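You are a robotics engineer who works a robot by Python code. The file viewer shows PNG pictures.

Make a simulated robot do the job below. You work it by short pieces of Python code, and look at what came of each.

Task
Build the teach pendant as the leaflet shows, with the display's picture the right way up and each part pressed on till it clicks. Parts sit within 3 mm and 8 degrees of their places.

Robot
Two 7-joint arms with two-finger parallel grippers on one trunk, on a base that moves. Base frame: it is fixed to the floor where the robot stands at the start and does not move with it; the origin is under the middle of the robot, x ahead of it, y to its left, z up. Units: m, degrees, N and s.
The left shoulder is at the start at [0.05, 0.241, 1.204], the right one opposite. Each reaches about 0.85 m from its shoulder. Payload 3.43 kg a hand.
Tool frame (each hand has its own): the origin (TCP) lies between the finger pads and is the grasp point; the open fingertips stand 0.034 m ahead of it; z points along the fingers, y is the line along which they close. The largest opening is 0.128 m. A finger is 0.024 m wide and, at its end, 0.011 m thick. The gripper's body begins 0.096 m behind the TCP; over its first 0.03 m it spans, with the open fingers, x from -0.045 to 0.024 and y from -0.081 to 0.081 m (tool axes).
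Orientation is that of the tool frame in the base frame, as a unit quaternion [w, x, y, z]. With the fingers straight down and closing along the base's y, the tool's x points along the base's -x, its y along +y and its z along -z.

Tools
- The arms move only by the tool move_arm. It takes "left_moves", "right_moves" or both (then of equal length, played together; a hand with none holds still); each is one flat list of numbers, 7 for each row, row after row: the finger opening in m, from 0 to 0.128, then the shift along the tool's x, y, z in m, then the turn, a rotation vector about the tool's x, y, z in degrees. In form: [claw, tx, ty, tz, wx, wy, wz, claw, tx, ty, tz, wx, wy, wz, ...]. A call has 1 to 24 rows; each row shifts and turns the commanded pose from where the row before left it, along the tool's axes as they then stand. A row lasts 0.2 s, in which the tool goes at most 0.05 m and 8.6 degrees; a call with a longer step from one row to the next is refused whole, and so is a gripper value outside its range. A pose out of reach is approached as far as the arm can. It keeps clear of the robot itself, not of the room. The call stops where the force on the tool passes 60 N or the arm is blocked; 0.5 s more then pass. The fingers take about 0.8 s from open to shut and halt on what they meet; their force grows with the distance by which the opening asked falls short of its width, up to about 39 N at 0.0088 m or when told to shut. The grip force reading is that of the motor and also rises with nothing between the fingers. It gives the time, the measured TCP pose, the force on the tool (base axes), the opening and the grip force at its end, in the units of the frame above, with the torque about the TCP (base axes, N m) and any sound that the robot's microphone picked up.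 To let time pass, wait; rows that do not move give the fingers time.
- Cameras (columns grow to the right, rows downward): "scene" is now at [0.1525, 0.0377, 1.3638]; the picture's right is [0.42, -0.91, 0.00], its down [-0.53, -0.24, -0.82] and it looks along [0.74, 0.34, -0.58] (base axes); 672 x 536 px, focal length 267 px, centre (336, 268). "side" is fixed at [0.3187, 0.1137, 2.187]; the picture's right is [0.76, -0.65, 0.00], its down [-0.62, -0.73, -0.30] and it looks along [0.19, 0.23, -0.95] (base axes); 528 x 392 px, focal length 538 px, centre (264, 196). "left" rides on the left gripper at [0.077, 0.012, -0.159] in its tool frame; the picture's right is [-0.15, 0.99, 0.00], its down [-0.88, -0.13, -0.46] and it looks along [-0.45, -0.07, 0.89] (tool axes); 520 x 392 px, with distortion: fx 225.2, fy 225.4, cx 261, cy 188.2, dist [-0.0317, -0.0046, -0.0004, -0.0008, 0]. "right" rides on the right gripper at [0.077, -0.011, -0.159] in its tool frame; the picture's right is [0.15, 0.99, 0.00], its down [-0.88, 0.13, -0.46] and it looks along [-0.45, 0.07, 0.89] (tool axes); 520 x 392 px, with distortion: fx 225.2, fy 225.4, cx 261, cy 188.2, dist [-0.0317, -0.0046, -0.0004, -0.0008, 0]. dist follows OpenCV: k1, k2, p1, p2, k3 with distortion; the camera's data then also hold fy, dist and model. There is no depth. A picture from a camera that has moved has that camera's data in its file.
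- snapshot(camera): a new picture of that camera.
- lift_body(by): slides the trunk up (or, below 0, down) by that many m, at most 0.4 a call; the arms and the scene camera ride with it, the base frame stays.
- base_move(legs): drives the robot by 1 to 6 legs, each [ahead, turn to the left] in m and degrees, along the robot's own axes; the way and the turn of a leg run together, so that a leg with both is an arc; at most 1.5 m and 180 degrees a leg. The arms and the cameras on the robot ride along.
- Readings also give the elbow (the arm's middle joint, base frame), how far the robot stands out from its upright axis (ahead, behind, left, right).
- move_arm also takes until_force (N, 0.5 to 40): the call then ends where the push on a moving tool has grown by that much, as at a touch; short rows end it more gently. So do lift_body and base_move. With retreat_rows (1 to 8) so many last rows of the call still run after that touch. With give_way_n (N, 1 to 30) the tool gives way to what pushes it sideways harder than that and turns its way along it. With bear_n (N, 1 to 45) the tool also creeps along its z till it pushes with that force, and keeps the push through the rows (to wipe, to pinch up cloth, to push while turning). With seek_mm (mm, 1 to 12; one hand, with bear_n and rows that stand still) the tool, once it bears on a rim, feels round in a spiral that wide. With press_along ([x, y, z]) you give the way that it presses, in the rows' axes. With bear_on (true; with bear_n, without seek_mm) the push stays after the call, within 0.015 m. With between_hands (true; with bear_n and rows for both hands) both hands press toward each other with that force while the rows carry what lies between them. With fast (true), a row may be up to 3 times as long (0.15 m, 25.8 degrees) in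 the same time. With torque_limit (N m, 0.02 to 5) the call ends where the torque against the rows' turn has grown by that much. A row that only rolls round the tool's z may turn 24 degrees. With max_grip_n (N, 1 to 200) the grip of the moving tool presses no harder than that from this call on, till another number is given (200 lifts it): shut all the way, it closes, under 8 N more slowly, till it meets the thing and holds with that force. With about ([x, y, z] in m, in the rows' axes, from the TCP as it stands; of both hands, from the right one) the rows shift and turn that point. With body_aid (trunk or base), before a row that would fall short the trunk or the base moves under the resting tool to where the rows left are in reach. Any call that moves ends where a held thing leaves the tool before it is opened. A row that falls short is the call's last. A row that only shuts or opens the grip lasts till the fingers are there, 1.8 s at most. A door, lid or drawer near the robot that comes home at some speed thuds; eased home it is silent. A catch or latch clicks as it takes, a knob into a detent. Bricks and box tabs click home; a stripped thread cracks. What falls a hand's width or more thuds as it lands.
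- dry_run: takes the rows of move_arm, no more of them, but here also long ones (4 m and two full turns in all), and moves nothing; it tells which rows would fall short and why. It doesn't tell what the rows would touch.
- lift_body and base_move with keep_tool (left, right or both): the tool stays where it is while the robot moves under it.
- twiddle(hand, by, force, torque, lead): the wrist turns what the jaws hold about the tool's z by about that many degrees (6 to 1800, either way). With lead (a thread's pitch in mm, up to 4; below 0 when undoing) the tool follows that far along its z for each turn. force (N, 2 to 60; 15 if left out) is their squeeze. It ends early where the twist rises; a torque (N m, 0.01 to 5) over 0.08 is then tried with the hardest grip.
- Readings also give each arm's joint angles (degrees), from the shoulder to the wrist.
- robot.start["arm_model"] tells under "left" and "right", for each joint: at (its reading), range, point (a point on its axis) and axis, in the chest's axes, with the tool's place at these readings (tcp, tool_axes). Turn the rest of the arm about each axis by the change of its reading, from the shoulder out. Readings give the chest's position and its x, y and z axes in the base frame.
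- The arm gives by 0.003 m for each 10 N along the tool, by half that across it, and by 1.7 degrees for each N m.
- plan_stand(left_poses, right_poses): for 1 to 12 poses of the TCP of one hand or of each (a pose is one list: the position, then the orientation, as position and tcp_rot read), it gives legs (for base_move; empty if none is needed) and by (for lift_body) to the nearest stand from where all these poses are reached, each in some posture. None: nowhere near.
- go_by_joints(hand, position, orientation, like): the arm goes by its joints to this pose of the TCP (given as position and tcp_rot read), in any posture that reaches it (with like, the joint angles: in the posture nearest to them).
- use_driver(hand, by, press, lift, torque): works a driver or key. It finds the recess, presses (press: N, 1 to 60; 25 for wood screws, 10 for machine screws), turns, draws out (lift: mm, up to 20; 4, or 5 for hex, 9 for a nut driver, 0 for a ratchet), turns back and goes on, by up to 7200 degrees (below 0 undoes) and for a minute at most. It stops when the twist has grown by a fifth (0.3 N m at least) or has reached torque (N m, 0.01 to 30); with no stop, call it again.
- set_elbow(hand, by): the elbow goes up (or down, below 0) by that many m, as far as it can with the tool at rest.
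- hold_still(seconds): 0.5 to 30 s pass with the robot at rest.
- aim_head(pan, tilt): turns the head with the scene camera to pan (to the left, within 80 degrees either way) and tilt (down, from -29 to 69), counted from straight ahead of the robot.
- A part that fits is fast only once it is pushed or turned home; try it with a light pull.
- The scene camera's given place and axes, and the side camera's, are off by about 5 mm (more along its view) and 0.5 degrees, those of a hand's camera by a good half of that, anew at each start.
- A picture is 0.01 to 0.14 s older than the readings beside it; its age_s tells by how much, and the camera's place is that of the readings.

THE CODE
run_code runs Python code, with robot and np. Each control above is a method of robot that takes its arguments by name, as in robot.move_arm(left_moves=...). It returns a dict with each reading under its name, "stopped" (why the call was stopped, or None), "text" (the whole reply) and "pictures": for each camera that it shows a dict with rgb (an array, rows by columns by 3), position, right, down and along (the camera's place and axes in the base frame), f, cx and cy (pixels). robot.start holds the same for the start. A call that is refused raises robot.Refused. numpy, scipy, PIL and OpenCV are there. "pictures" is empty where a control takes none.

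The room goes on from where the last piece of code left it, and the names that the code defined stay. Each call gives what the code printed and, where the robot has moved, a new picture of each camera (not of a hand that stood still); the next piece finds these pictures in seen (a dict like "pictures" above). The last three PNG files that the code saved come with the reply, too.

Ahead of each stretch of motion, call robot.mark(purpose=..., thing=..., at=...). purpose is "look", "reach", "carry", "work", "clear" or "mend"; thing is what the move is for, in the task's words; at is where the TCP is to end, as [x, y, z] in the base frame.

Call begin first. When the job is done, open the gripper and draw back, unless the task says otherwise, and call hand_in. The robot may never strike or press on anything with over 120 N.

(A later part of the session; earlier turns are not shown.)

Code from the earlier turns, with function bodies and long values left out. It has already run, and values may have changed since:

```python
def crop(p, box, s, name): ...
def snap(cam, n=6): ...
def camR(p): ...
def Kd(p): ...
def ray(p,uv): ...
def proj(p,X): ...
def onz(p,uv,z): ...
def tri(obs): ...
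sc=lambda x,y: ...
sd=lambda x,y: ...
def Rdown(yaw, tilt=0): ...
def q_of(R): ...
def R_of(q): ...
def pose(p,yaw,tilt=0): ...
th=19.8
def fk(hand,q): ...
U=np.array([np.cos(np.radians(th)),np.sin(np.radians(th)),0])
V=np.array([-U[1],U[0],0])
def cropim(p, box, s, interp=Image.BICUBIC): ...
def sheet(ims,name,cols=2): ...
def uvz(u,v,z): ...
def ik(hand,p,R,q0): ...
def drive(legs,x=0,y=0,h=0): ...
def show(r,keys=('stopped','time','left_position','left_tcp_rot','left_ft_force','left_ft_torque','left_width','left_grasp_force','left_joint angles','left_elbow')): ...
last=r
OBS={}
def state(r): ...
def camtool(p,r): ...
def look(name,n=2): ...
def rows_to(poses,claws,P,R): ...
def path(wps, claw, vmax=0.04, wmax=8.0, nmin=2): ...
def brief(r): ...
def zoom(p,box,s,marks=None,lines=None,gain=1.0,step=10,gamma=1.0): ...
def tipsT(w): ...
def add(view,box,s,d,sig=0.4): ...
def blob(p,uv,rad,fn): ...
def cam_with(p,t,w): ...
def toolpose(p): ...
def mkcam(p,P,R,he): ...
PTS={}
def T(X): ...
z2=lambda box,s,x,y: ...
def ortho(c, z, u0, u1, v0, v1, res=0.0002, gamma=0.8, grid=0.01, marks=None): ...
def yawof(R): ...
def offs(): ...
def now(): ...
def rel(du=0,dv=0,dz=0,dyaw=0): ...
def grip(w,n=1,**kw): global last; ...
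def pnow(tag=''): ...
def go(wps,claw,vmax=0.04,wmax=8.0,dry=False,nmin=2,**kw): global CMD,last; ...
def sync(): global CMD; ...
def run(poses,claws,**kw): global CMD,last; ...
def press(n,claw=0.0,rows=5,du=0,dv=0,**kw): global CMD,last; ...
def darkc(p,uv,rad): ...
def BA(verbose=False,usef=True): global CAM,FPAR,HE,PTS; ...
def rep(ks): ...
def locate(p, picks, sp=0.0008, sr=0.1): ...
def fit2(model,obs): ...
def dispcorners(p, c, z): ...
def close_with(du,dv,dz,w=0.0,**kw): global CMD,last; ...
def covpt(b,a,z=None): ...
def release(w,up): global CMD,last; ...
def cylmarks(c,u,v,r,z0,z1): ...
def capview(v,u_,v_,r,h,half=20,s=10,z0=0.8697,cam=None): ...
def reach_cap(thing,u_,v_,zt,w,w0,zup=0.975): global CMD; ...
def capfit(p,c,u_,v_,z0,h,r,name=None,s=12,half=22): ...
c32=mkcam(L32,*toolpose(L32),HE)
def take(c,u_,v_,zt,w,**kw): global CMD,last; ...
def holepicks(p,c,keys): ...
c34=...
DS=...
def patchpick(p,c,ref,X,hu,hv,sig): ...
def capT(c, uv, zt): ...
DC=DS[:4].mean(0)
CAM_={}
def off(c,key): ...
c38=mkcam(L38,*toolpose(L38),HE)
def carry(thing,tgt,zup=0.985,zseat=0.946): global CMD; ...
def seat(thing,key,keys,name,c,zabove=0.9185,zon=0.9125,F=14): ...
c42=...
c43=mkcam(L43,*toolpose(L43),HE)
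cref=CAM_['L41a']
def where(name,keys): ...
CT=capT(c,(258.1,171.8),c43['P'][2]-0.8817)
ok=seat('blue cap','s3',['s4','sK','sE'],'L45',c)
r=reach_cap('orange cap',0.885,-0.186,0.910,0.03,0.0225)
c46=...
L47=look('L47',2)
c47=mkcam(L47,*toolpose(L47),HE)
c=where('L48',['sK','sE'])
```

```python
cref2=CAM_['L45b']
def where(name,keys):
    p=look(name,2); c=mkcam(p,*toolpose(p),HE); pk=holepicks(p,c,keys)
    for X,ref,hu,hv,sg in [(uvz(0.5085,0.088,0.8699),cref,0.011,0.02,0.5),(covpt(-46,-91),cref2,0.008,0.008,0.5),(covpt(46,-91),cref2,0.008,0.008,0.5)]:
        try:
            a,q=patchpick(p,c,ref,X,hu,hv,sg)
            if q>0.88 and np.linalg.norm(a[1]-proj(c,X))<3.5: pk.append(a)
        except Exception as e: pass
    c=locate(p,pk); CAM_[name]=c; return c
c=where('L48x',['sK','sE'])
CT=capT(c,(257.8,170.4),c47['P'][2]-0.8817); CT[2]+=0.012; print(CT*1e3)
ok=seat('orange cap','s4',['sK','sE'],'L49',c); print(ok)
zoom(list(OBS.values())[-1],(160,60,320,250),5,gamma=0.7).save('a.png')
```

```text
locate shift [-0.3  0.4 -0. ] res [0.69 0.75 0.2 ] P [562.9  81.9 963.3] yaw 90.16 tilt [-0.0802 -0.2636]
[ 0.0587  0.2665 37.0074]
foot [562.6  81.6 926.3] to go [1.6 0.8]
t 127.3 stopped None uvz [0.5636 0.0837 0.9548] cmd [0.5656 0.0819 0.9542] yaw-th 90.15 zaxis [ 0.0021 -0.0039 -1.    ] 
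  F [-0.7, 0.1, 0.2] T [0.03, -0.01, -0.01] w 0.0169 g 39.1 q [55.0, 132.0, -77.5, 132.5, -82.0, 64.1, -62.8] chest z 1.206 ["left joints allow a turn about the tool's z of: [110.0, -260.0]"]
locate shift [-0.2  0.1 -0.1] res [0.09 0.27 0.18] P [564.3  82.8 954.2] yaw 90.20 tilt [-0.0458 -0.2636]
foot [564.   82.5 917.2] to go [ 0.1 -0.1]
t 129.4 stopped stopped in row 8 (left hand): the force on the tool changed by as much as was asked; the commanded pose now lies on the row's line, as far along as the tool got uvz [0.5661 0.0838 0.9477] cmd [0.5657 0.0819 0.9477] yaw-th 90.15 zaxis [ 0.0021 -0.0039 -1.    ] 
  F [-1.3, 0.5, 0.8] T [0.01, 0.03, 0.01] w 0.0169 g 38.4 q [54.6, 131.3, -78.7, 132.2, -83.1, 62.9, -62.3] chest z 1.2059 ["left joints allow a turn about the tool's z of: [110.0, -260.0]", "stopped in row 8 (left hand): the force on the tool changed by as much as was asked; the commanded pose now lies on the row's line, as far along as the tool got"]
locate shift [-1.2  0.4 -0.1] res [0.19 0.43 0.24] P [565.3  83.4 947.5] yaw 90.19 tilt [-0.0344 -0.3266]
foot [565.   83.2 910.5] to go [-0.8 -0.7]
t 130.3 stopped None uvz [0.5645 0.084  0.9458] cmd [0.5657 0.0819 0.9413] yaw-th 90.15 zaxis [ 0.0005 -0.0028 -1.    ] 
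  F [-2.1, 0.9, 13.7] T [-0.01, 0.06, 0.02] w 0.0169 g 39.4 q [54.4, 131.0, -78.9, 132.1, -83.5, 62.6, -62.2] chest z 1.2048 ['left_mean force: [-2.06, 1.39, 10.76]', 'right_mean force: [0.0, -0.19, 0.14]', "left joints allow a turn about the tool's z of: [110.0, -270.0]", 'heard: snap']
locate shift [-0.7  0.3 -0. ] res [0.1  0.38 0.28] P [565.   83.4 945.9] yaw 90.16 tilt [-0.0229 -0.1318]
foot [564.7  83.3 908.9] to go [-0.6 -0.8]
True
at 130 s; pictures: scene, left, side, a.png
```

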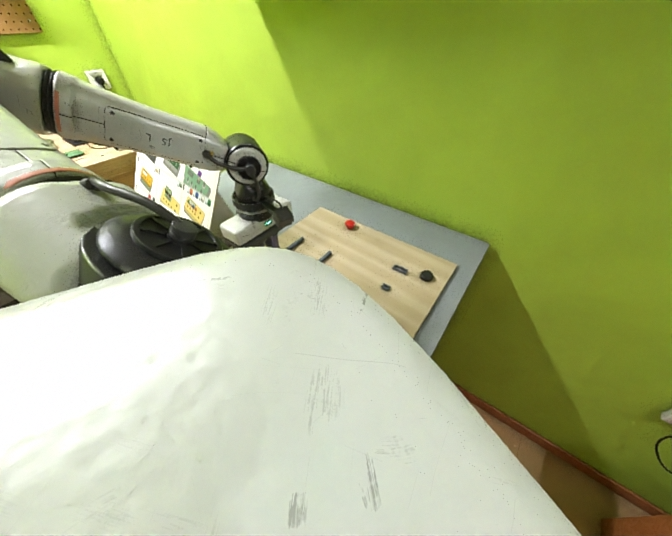

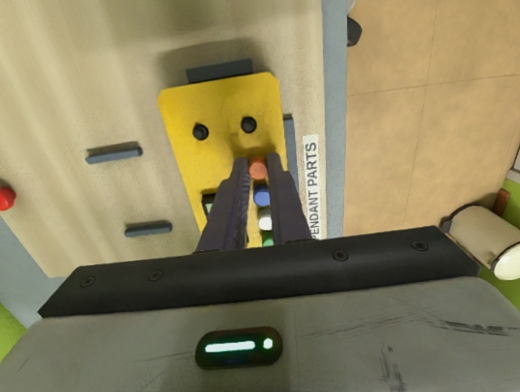

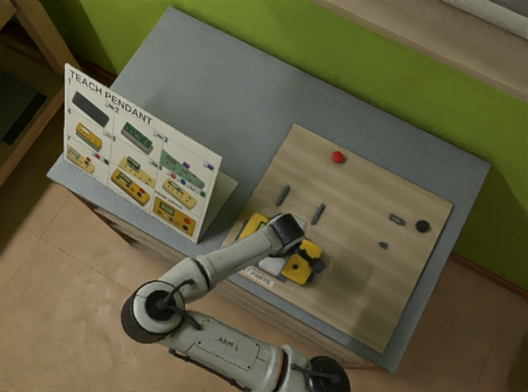

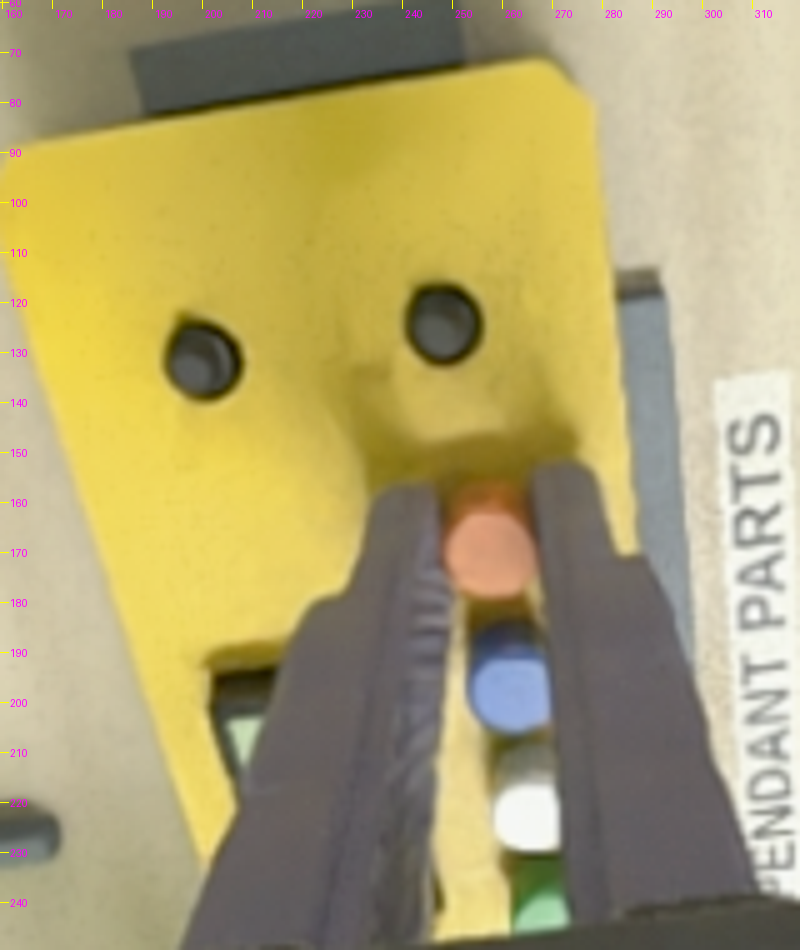

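```python
robot.mark(purpose='clear',thing='orange cap',at=[float(a) for a in covpt(-24,-20,0.97)])
release(0.024,0.005)
r=reach_cap('black knob',0.8208,-0.1797,0.910,0.043,0.024)
if r is not None:
    L50=look('L50',2); c50=mkcam(L50,*toolpose(L50),HE); print(T(c50['P'])*1e3,yawof(c50['R']))
    capfit(L50,c50,0.8208,-0.1797,0.8697,0.012,0.015,s=12,half=35).save('a.png')
```

```text
t 131.2 stopped None uvz [0.5678 0.0835 0.9473] cmd [0.5657 0.0819 0.9463] yaw-th 90.15 zaxis [-0.0007 -0.0044 -1.    ] 
  F [0.2, 0.6, 0.8] T [-0.02, -0.01, -0.02] w 0.0237 g 0.1 q [54.3, 130.9, -78.6, 132.0, -83.1, 62.8, -62.2] chest z 1.205 ["left joints allow a turn about the tool's z of: [110.0, -260.0]"]
t 134.6 stopped None uvz [ 0.8209 -0.1796  0.9129] cmd [ 0.8208 -0.1797  0.91  ] yaw-th 90.15 zaxis [-0.0007 -0.0044 -1.    ] 
  F [0.1, -1.1, -0.4] T [0.03, -0.01, 0.01] w 0.0429 g 0.0 q [58.1, 51.4, -51.7, 83.0, -110.7, 99.2, -40.6] chest z 1.2058 ["left joints allow a turn about the tool's z of: [130.0, -220.0]"]
[ 821.2 -180.6  911.6] 90.12985591361252
at 135 s; pictures: scene, left, side, a.png
```

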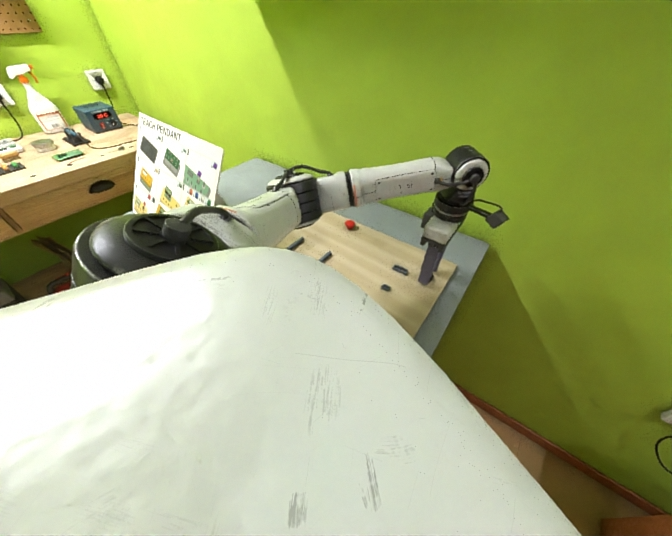

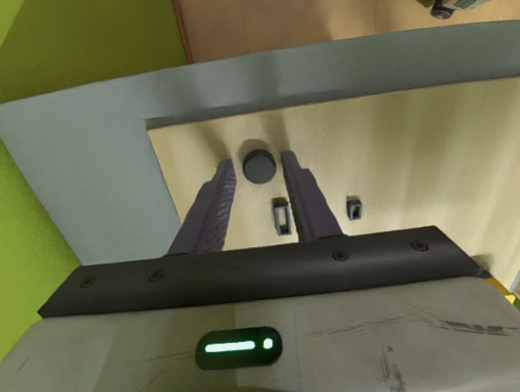

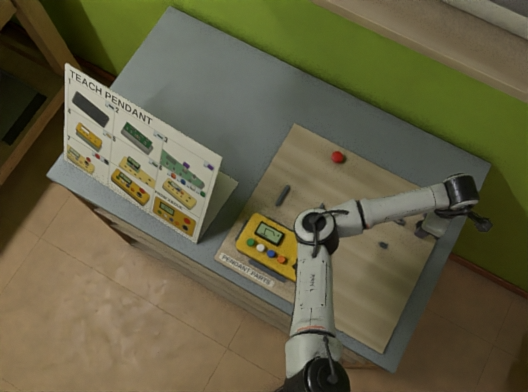

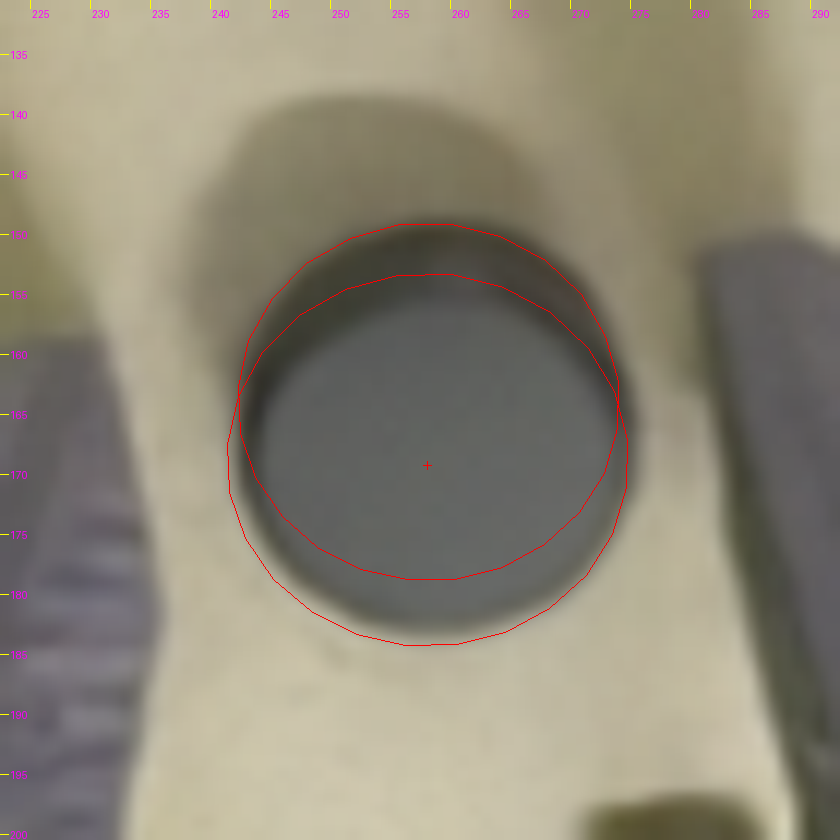

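```python
take(c50,0.8201,-0.1801,0.9063,0.039)
L51=look('L51',2); c51=mkcam(L51,*toolpose(L51),HE); print(T(c51['P'])*1e3,yawof(c51['R']))
assert 0.025<last['left_width']<0.033
carry('black knob',covpt(-21,-57,0.962)+0.0005*U-0.001*V)
L52=look('L52',2); c52=mkcam(L52,*toolpose(L52),HE); print(T(c52['P'])*1e3)
sheet([capfit(L51,c51,0.8201,-0.1801,0.8697,0.012,0.015,s=10,half=30),zoom(L52,(227,137,287,197),10,gamma=0.7,step=5)],'a.png')
zoom(L52,(140,70,330,255),5,gamma=0.7).save('b.png')
```

```text
t 135.8 stopped None uvz [ 0.8182 -0.179   0.9064] cmd [ 0.8197 -0.1791  0.9047] yaw-th 90.15 zaxis [ 0.0005 -0.0028 -1.    ] 
  F [0.7, 0.0, -0.2] T [-0.01, 0.01, 0.01] w 0.0285 g 38.7 q [57.3, 51.7, -51.8, 83.5, -110.8, 98.4, -40.4] chest z 1.2058 ["left joints allow a turn about the tool's z of: [130.0, -220.0]"]
[ 819.3 -179.4  906.2] 90.1257484369004
t 139.3 stopped None uvz [0.5657 0.0478 0.9602] cmd [0.5678 0.0445 0.962 ] yaw-th 90.15 zaxis [-0.0007 -0.0044 -1.    ] 
  F [0.7, 0.6, -0.5] T [0.01, 0.0, -0.02] w 0.0285 g 38.9 q [51.2, 129.7, -71.1, 136.9, -81.9, 64.4, -54.5] chest z 1.2043 ["left joints allow a turn about the tool's z of: [110.0, -230.0]"]
[566.5  46.8 961. ]
at 139 s; pictures: scene, left, side, a.png, b.png
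```

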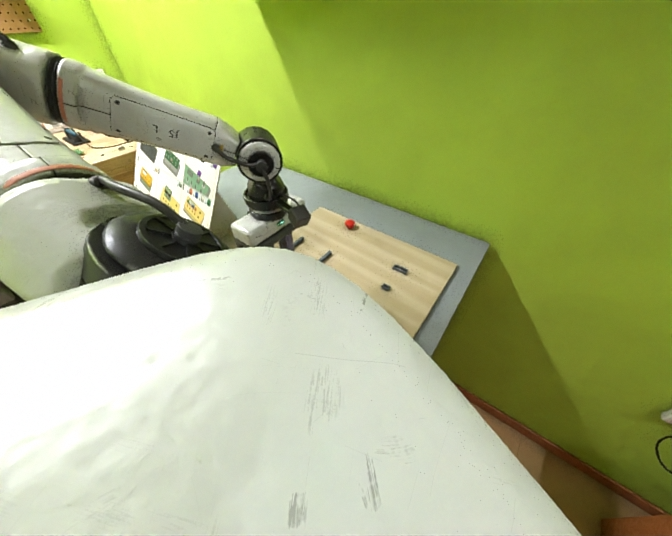

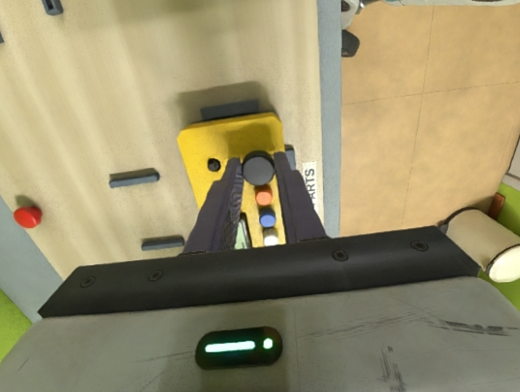

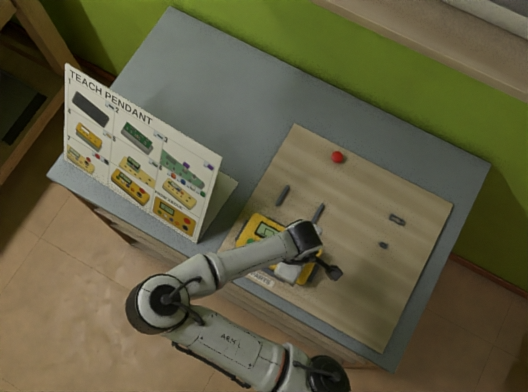

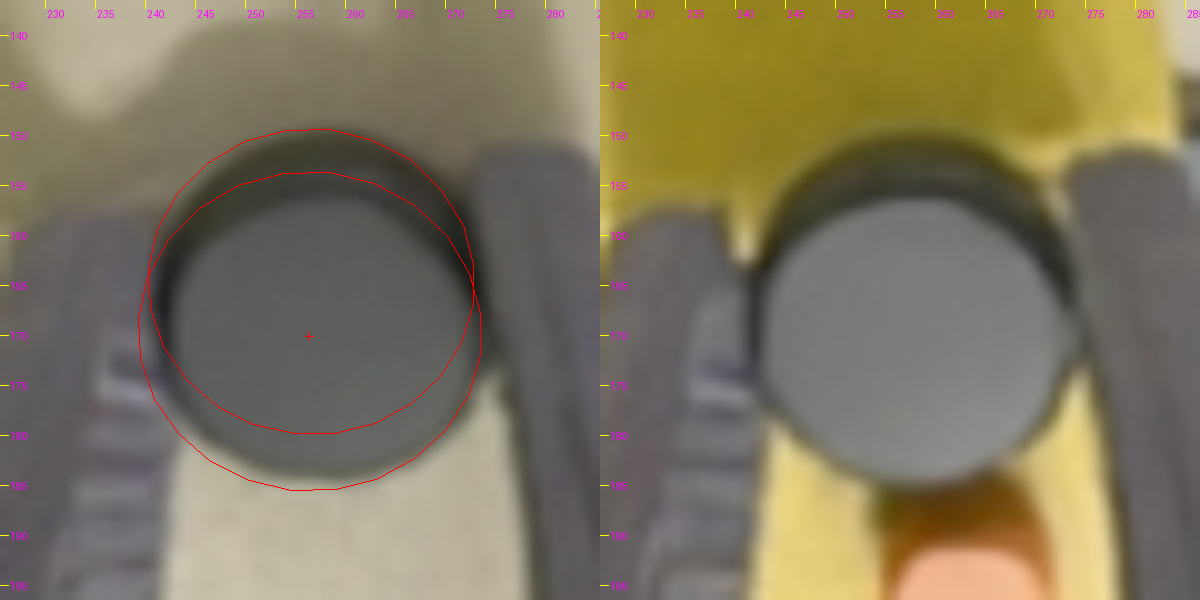

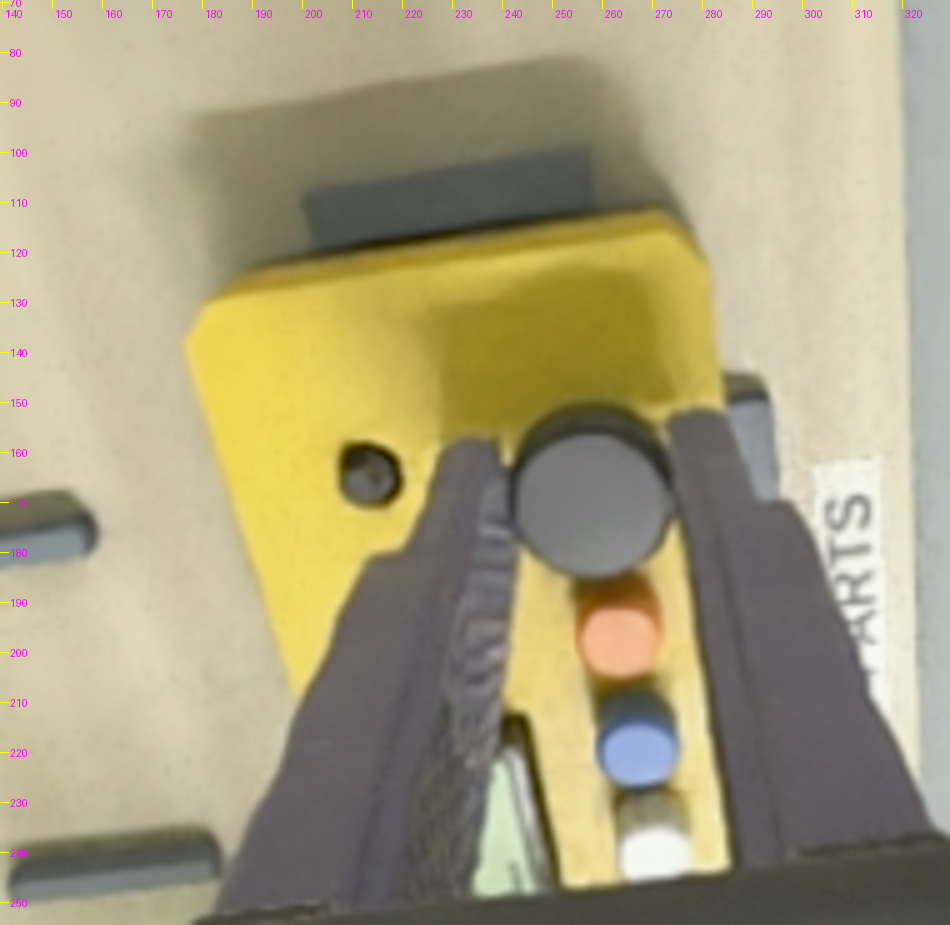

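```python
B=(140,70)
c52=locate(L52,holepicks(L52,c52,['sE'])+[(PTS['nestR1'],z2(B,5,302,192),0.6),(PTS['nestR2'],z2(B,5,591,147),0.6),(PTS['labFR'],z2(B,5,881,454),0.7),(PTS['labBR'],z2(B,5,813,462),0.7),(covpt(-24,-20,0.9215),z2(B,5,618,642),0.6),(covpt(-24,8,0.9215),z2(B,5,638,753),0.6)])
PATCH=[(uvz(0.5085,0.082,0.8699),c52,0.010,0.014,0.4),(uvz(0.618,-0.005,0.876),c52,0.007,0.006,0.4),(uvz(0.5586,-0.005,0.876),c52,0.007,0.006,0.4),(covpt(21,-57),c52,0.009,0.009,0.35),(covpt(-24,8,0.9215),c52,0.008,0.011,0.4)]
def where(name,keys):
    p=look(name,2); c=mkcam(p,*toolpose(p),HE); pk=holepicks(p,c,keys)
    for X,ref,hu,hv,sg in PATCH:
        try:
            a,q=patchpick(p,c,ref,X,hu,hv,sg)
            if q>0.88 and np.linalg.norm(a[1]-proj(c,X))<3.5: pk.append(a)
        except Exception as e: pass
    c=locate(p,pk) if pk else c; CAM_[name]=c; return c
CT=capT(c52,(258.1,170.7),c51['P'][2]-0.8817); CT[2]+=0.012; print(CT*1e3)
ok=seat('black knob','sK',[],'L53',c52,zabove=0.919); print(ok)
zoom(list(OBS.values())[-1],(140,70,330,255),5,gamma=0.7).save('a.png')
```

```text
locate shift [-1.1  0.6 -0.3] res [0.24 0.55 0.78 0.42 0.72 1.26 0.69] P [565.5  47.4 960.7] yaw 90.17 tilt [-0.1089 -0.2406]
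[-0.0524  0.5186 36.5106]
foot [564.9  47.3 924.2] to go [ 2.5 -1.8]
t 140.1 stopped None uvz [0.5663 0.0446 0.9587] cmd [0.5693 0.0434 0.9578] yaw-th 90.15 zaxis [ 0.0005 -0.0028 -1.    ] 
  F [-0.3, 0.0, -0.6] T [0.03, -0.03, 0.02] w 0.0285 g 39.4 q [50.8, 128.7, -71.2, 136.9, -82.7, 64.1, -53.5] chest z 1.2043 ["left joints allow a turn about the tool's z of: [120.0, -240.0]"]
locate shift [-1.8  0.3  0. ] res [0.2  0.24 0.31 0.55 0.1 ] P [566.9  44.5 958.2] yaw 90.10 tilt [-0.0458 -0.2005]
foot [566.3  44.4 921.7] to go [1.  1.1]
t 142.2 stopped stopped in row 8 (left hand): the force on the tool changed by as much as was asked; the commanded pose now lies on the row's line, as far along as the tool got uvz [0.5678 0.0461 0.9531] cmd [0.5701 0.0442 0.9531] yaw-th 90.15 zaxis [ 0.0005 -0.0028 -1.    ] 
  F [0.1, 0.6, 1.0] T [-0.01, 0.01, 0.0] w 0.0285 g 39.1 q [50.3, 128.0, -71.9, 136.6, -83.6, 63.2, -53.1] chest z 1.2043 ["left joints allow a turn about the tool's z of: [120.0, -240.0]", "stopped in row 8 (left hand): the force on the tool changed by as much as was asked; the commanded pose now lies on the row's line, as far along as the tool got"]
locate shift [-1.   0.1  0.2] res [0.22 0.36 0.48 0.2 ] P [568.4  44.6 952.4] yaw 90.09 tilt [-0.0745 -0.2177]
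foot [567.8  44.5 915.8] to go [-0.5  1. ]
high
False
at 142 s; pictures: scene, left, side, a.png
```

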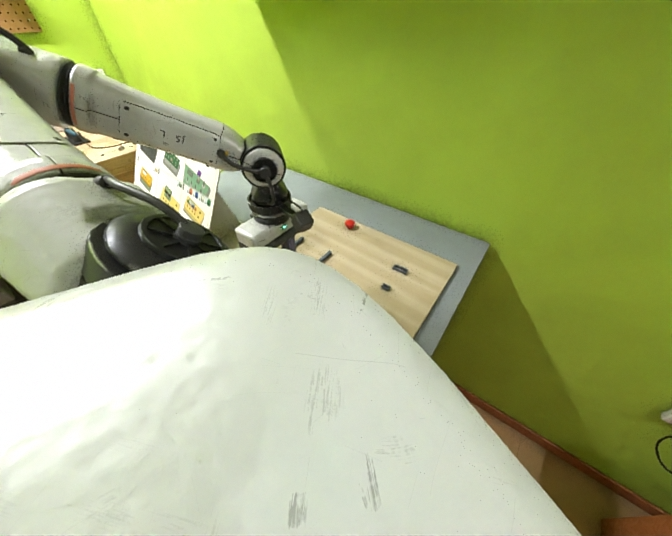

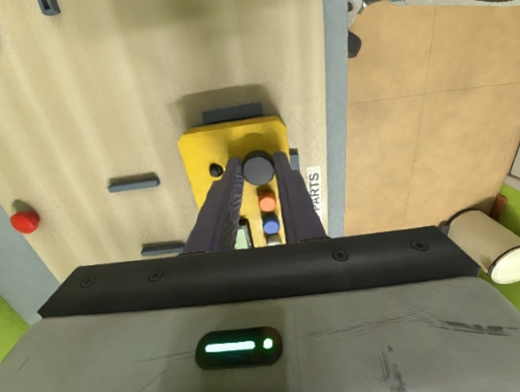

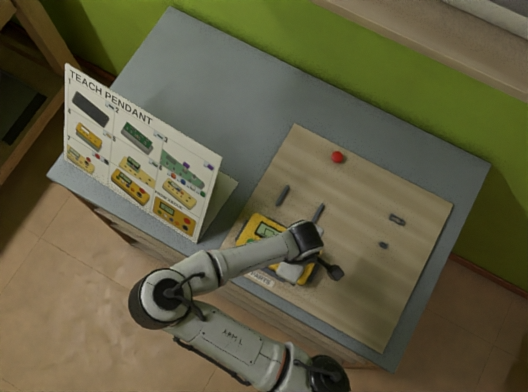

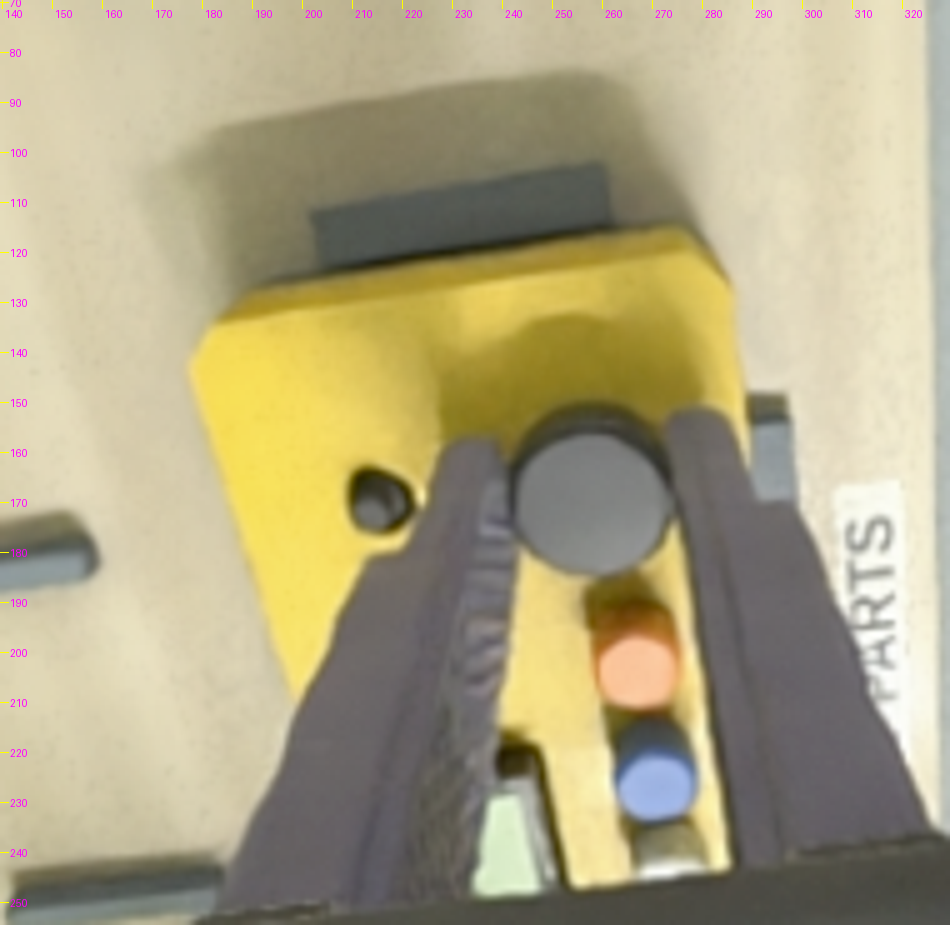

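```python
go([rel(-0.0002,0.0014,0.0)],0.0,vmax=0.001)
c=where('L54',[]); d=off(c,'sK')
go([rel(0,0,-0.009)],0.0,vmax=0.0012,until_force=5)
c=where('L55',[]); d=off(c,'sK')
```

```text
t 142.8 stopped None uvz [0.5685 0.046  0.9524] cmd [0.5699 0.0456 0.9531] yaw-th 90.15 zaxis [ 0.0021 -0.0039 -1.    ] 
  F [0.2, -0.1, 0.0] T [0.02, 0.03, -0.01] w 0.0285 g 38.6 q [50.4, 128.2, -72.0, 136.5, -83.5, 63.1, -53.4] chest z 1.2043 ["left joints allow a turn about the tool's z of: [120.0, -250.0]"]
locate shift [-0.8  0.2  0.7] res [0.24 0.34 0.26] P [568.4  45.3 952.4] yaw 90.21 tilt [-0.0688 -0.3037]
foot [567.9  45.2 915.9] to go [-0.5  0.3]
t 143.8 stopped stopped in row 2 (left hand): the force on the tool changed by as much as was asked; the commanded pose now lies on the row's line, as far along as the tool got uvz [0.5689 0.0463 0.9519] cmd [0.5699 0.0456 0.9519] yaw-th 90.15 zaxis [ 0.0021 -0.0039 -1.    ] 
  F [-0.3, 0.9, -0.2] T [0.03, 0.01, -0.03] w 0.0285 g 38.9 q [50.3, 128.1, -72.1, 136.4, -83.6, 63.1, -53.4] chest z 1.2043 ["left joints allow a turn about the tool's z of: [120.0, -250.0]", "stopped in row 2 (left hand): the force on the tool changed by as much as was asked; the commanded pose now lies on the row's line, as far along as the tool got"]
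locate shift [-1.   0.2  0.7] res [0.33 0.43 0.23] P [568.7  45.8 951.9] yaw 90.21 tilt [-0.0802 -0.2865]
foot [568.1  45.6 915.4] to go [-0.8 -0.2]
at 144 s; pictures: scene, side
```

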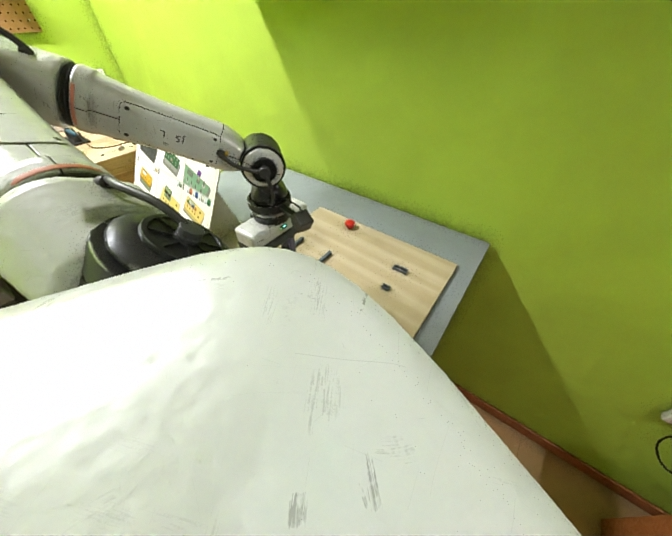

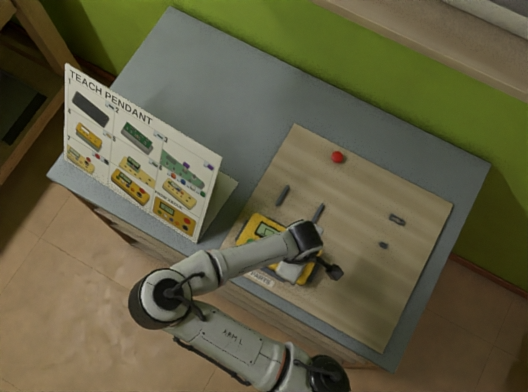

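```python
robot.mark(purpose='work',thing='black knob',at=[float(a) for a in covpt(-21,-57,0.946)])
press(14,rows=3,seek_mm=3)
c=where('L56',[]); d=off(c,'sK')
zoom(OBS['L56'],(140,70,330,255),5,gamma=0.7).save('a.png')
```

```text
t 151.9 stopped stopped in row 3 (left hand): it sank and bears again, or is held from two sides; the commanded pose is now the measured one uvz [0.5652 0.0468 0.9487] cmd [0.5699 0.0456 0.9485] yaw-th 89.98 zaxis [ 0.0316 -0.0002 -0.9995] 
  F [2.4, -0.1, 0.6] T [-0.01, -0.08, -0.02] w 0.0285 g 39.3 q [50.2, 130.2, -74.2, 138.0, -85.1, 59.4, -53.9] chest z 1.2042 ['left_mean force: [-0.11, -0.23, 7.4]', 'right_mean force: [-0.03, -0.03, -0.1]', "left joints allow a turn about the tool's z of: [120.0, -240.0]", 'the left tool went since the first touch: [-0.0038, -0.0011, 0.0005]', 'stopped in row 3 (left hand): it sank and bears again, or is held from two sides; the commanded pose is now the measured one']
locate shift [-0.4 -0.3  0.4] res [0.43 0.79 0.76 1.1  1.25] P [565.3  46.4 948.3] yaw 89.88 tilt [ 1.6616 -0.7792]
foot [565.8  46.  911.8] to go [ 1.5 -0.5]
at 152 s; pictures: scene, left, side, a.png
```

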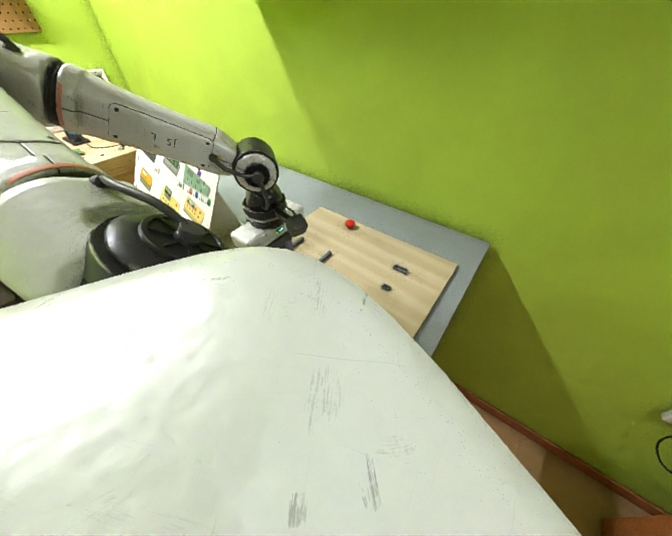

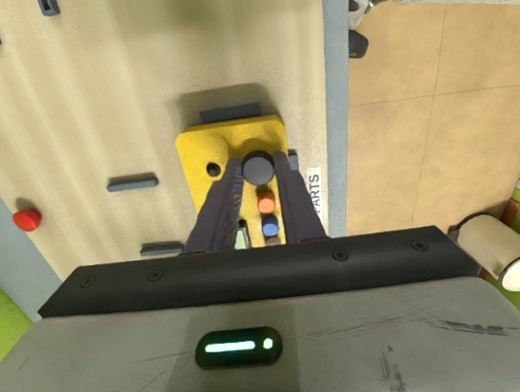

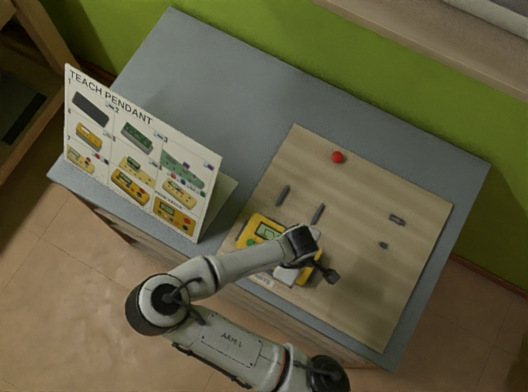

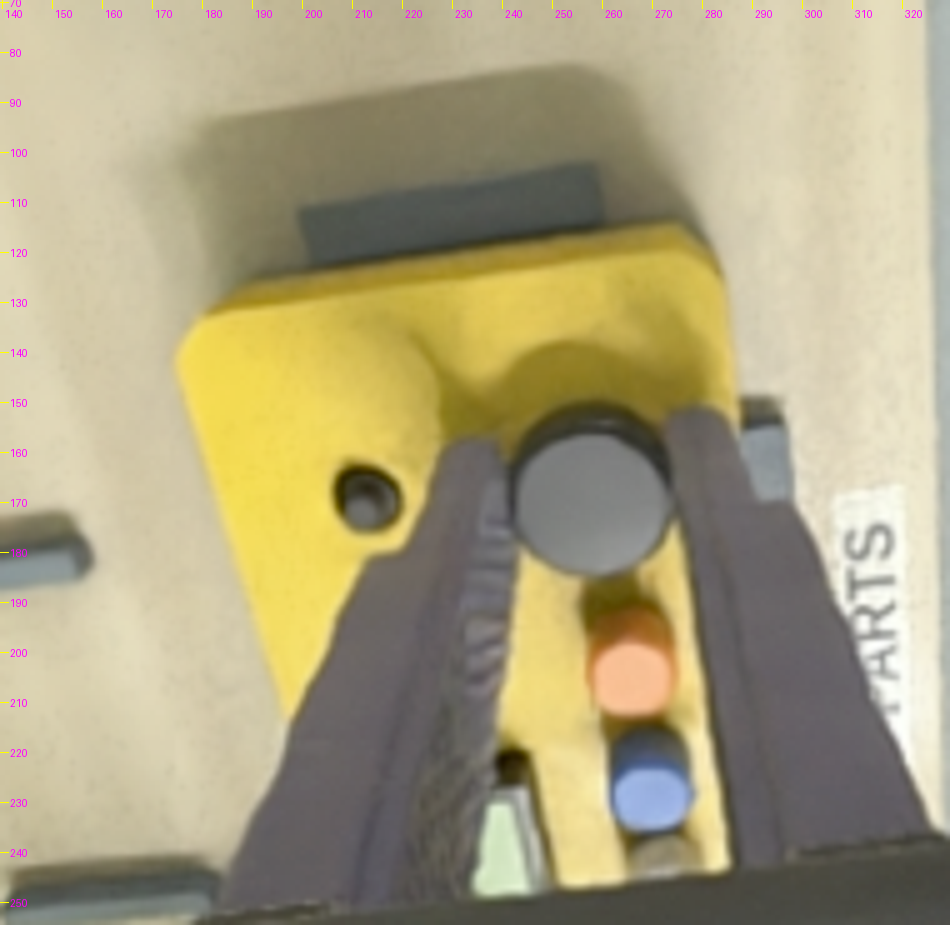

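```python
c=CAM_['L56']; Rn=Rdown(th+90)
foot=c['P']+c['R']@CT+uvz(0.0003,0,0)
CMD=[c['P'].copy(),c['R'].copy()]
go([(foot-Rn@CT,Rn)],0.0,vmax=0.001,wmax=0.8)
press(18,rows=5)
c=where('L57',[]); d=off(c,'sK')
zoom(OBS['L57'],(140,70,330,255),5,gamma=0.7).save('a.png')
```

```text
t 152.8 stopped None uvz [0.5647 0.0464 0.9484] cmd [0.5666 0.0459 0.9483] yaw-th 89.99 zaxis [ 0.003   0.0077 -1.    ] 
  F [1.8, 0.1, 0.5] T [0.05, -0.04, 0.0] w 0.0285 g 39.1 q [49.1, 128.4, -72.4, 137.4, -85.0, 61.7, -52.4] chest z 1.2043 ["left joints allow a turn about the tool's z of: [120.0, -240.0]"]
t 154.0 stopped None uvz [0.5655 0.0467 0.9468] cmd [0.5666 0.0459 0.9404] yaw-th 89.99 zaxis [ 0.0058  0.0082 -0.9999] 
  F [0.5, 2.6, 19.5] T [0.0, 0.03, 0.0] w 0.0285 g 38.2 q [48.9, 128.1, -72.7, 137.2, -85.5, 61.2, -52.2] chest z 1.2044 ['left_mean force: [0.2, 2.23, 14.69]', 'right_mean force: [0.14, 0.08, -0.06]', "left joints allow a turn about the tool's z of: [120.0, -220.0]", 'heard: snap']
locate shift [-0.1 -0.6  0.8] res [0.45 0.65 0.78 1.09 1.15] P [566.5  45.5 947. ] yaw 89.96 tilt [0.3667 0.2693]
foot [566.2  45.7 910.5] to go [ 1.1 -0.3]
at 154 s; pictures: scene, side, a.png
```

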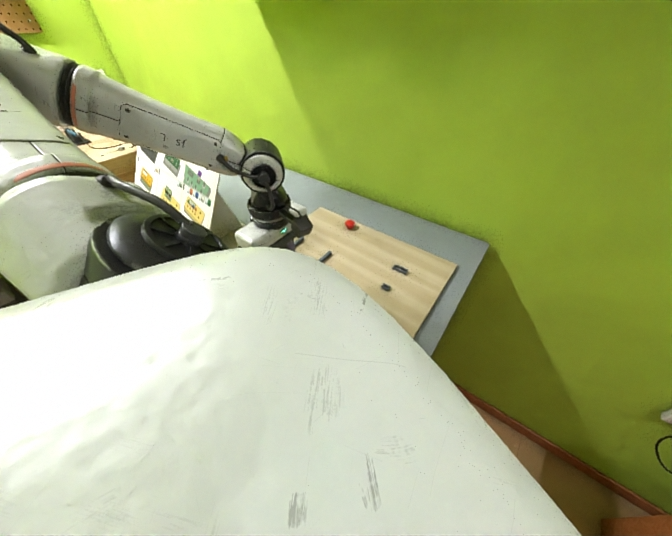

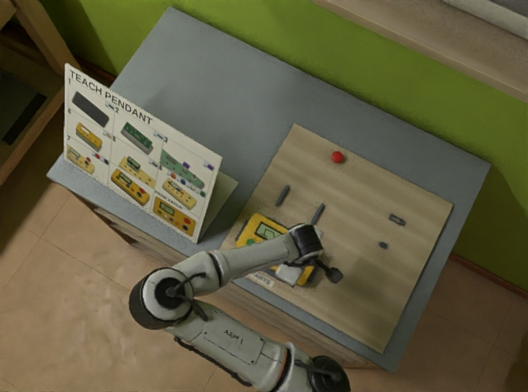

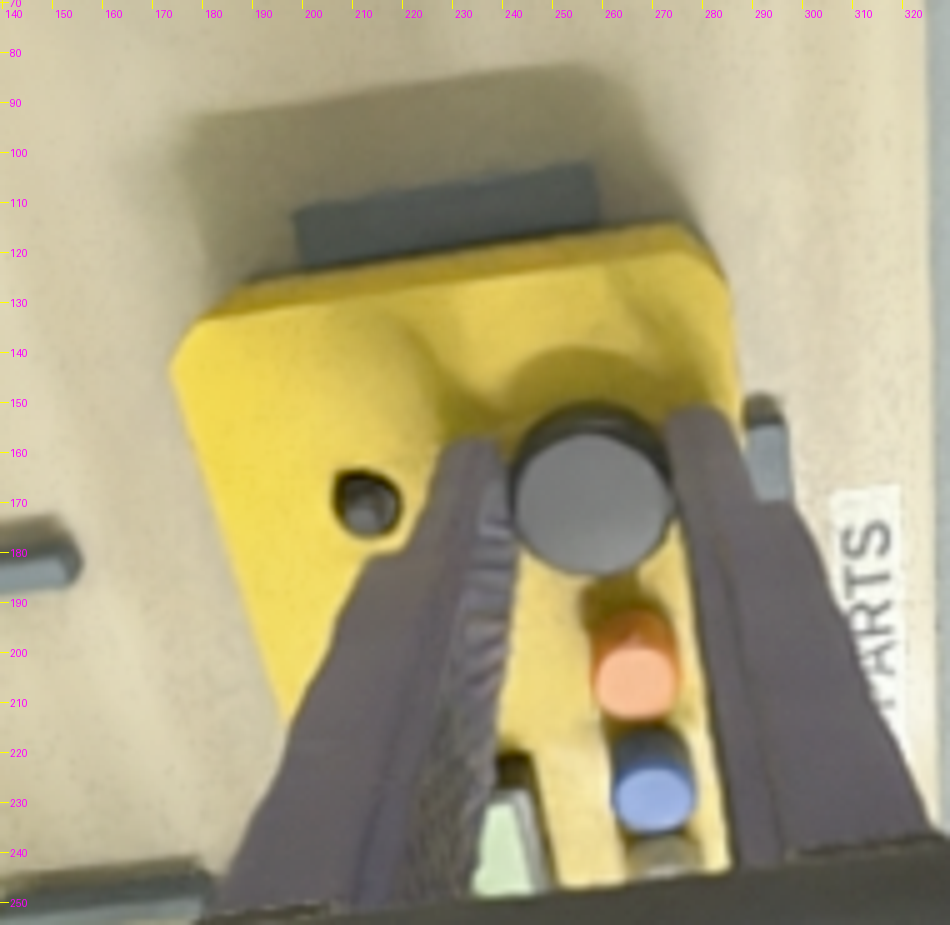

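```python
robot.mark(purpose='clear',thing='black knob',at=[float(a) for a in covpt(-21,-57,0.97)])
release(0.036,0.007)
L58=look('L58',2)
P=now()[0]; CMD=[P.copy(),CMD[1]]
R90=Rdown(th+90); Rw=Rdown(th+30)
tgt=uvz(0.8773,0.0893,0.915)
robot.mark(purpose='reach',thing='red stop button',at=[float(a) for a in uvz(0.8773,0.0893,0.908)])
p0=P.copy(); p0[2]=0.969; mid=(P+tgt)/2; mid[2]=0.98; ab=tgt.copy(); ab[2]=0.945
poses,claws=path([(p0,CMD[1]),(mid,Rdown(th+60)),(ab,Rw),(tgt,Rw)],0.044,vmax=0.037)
claws=[0.036 if i<3 else 0.044 for i in range(len(poses))]
txt=robot.dry_run(left_moves=rows_to(poses,claws,*CMD))['text']; print(len(poses),txt)
if 'every row is in reach' in txt:
    run(poses,claws)
    L59=look('L59',2); c59=mkcam(L59,*toolpose(L59),HE); CAM['L59']=c59; print(T(c59['P'])*1e3,yawof(c59['R']))
    CAM['L48']=CAM_['L48x']; CAM['L52']=c52
    def mush(v,u_,v_,half=30,s=7):
        c=CAM[v]; m=proj(c,uvz(u_,v_,0.88)); b=(int(m[0])-half,int(m[1])-half,int(m[0])+half,int(m[1])+half)
        return zoom(OBS[v],b,s,lines=cylmarks(c,u_,v_,0.015,0.8785,0.885)+cylmarks(c,u_,v_,0.009,0.8697,0.8697),gamma=0.7)
    sheet([mush(v,0.8773,0.0893) for v in('L59','L4','L3','L42','L52','L2')],'a.png',3)
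```

```text
t 154.9 stopped None uvz [0.5649 0.0464 0.947 ] cmd [0.5666 0.0459 0.9474] yaw-th 90.15 zaxis [-0.0039 -0.0021 -1.    ] 
  F [0.0, -0.4, 0.8] T [0.03, 0.01, 0.03] w 0.0356 g 0.2 q [48.9, 128.1, -72.4, 137.0, -84.4, 61.6, -52.8] chest z 1.2048 ["left joints allow a turn about the tool's z of: [120.0, -240.0]"]
14 every row is in reach
t 158.2 stopped None uvz [0.877  0.0921 0.9161] cmd [0.8773 0.0893 0.915 ] yaw-th 30.15 zaxis [-0.0053  0.0019 -1.    ] 
  F [0.0, 0.4, -0.6] T [0.04, 0.01, -0.01] w 0.0438 g 0.0 q [56.1, 66.6, -44.0, 52.3, -109.1, 93.5, -144.1] chest z 1.2049 ["left joints allow a turn about the tool's z of: [30.0, -320.0]"]
[877.7  90.7 914.5] 30.140448831490172
at 158 s; pictures: scene, left, side, a.png
```

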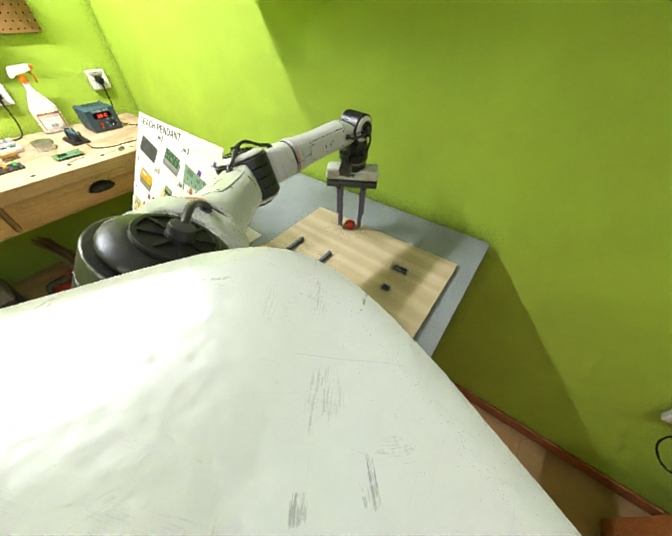

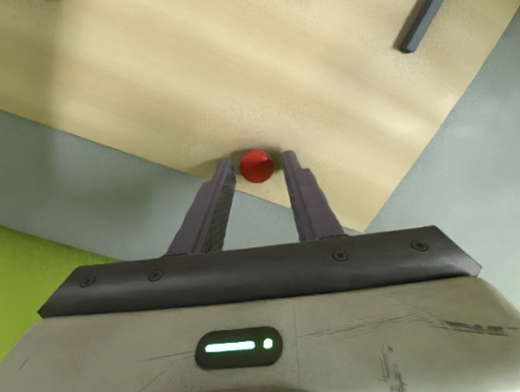

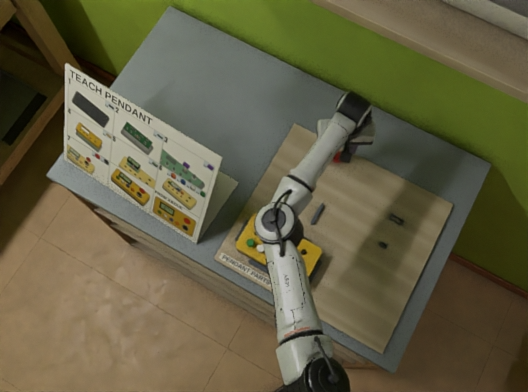

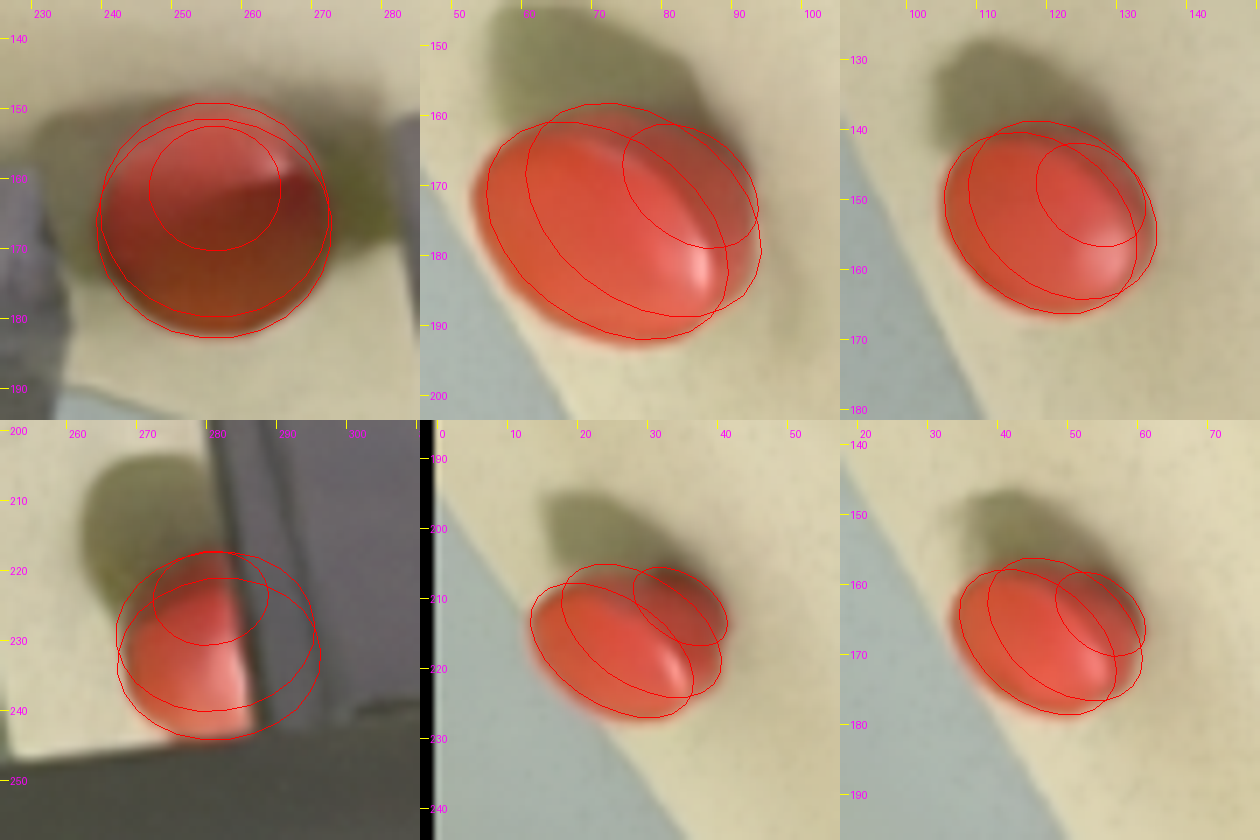

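```python
take(c59,0.8773,0.0893,0.9082,0.040)
L60=look('L60',2); c60=mkcam(L60,*toolpose(L60),HE); print(T(c60['P'])*1e3,yawof(c60['R']))
assert 0.026<last['left_width']<0.033
carry('red stop button',covpt(21,-57,0.968)-0.0005*U-0.001*V,zup=0.99,zseat=0.948)
L61=look('L61',3); c61=mkcam(L61,*toolpose(L61),HE); print(T(c61['P'])*1e3,yawof(c61['R']))
sheet([zoom(L60,(227,137,287,197),10,gamma=0.7,step=5,lines=cylmarks(c60,0.8773,0.0893,0.015,0.8795,0.886)),zoom(L61,(227,137,287,197),10,gamma=0.7,step=5)],'a.png')
zoom(L61,(170,40,420,255),4.8,gamma=0.7,marks=proj(c61,[covpt(-24,a,0.9215) for a in(64,36,8,-20)]+[covpt(-21,-57,0.9225)]+list(DS))).save('b.png')
```

```text
t 159.6 stopped None uvz [0.8771 0.0896 0.9076] cmd [0.877  0.0878 0.9087] yaw-th 30.26 zaxis [-0.0088  0.0047 -0.9999] 
  F [0.6, -0.5, 0.7] T [0.03, -0.02, 0.01] w 0.0278 g 38.4 q [55.2, 66.3, -44.1, 52.4, -109.0, 92.6, -143.7] chest z 1.2048 ["left joints allow a turn about the tool's z of: [30.0, -320.0]"]
[877.4  88.8 907.1] 30.11119040303343
t 162.7 stopped None uvz [0.6082 0.0442 0.969 ] cmd [0.6088 0.0447 0.968 ] yaw-th 30.25 zaxis [-0.0062  0.0037 -1.    ] 
  F [-0.7, -0.4, 0.6] T [-0.02, 0.01, -0.01] w 0.0277 g 39.6 q [49.4, 121.7, -64.3, 129.5, -80.5, 70.0, -113.1] chest z 1.2049 ["left joints allow a turn about the tool's z of: [60.0, -310.0]"]
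[609.   42.9 968.8] 30.166103433267384
at 163 s; pictures: scene, left, side, a.png, b.png
```

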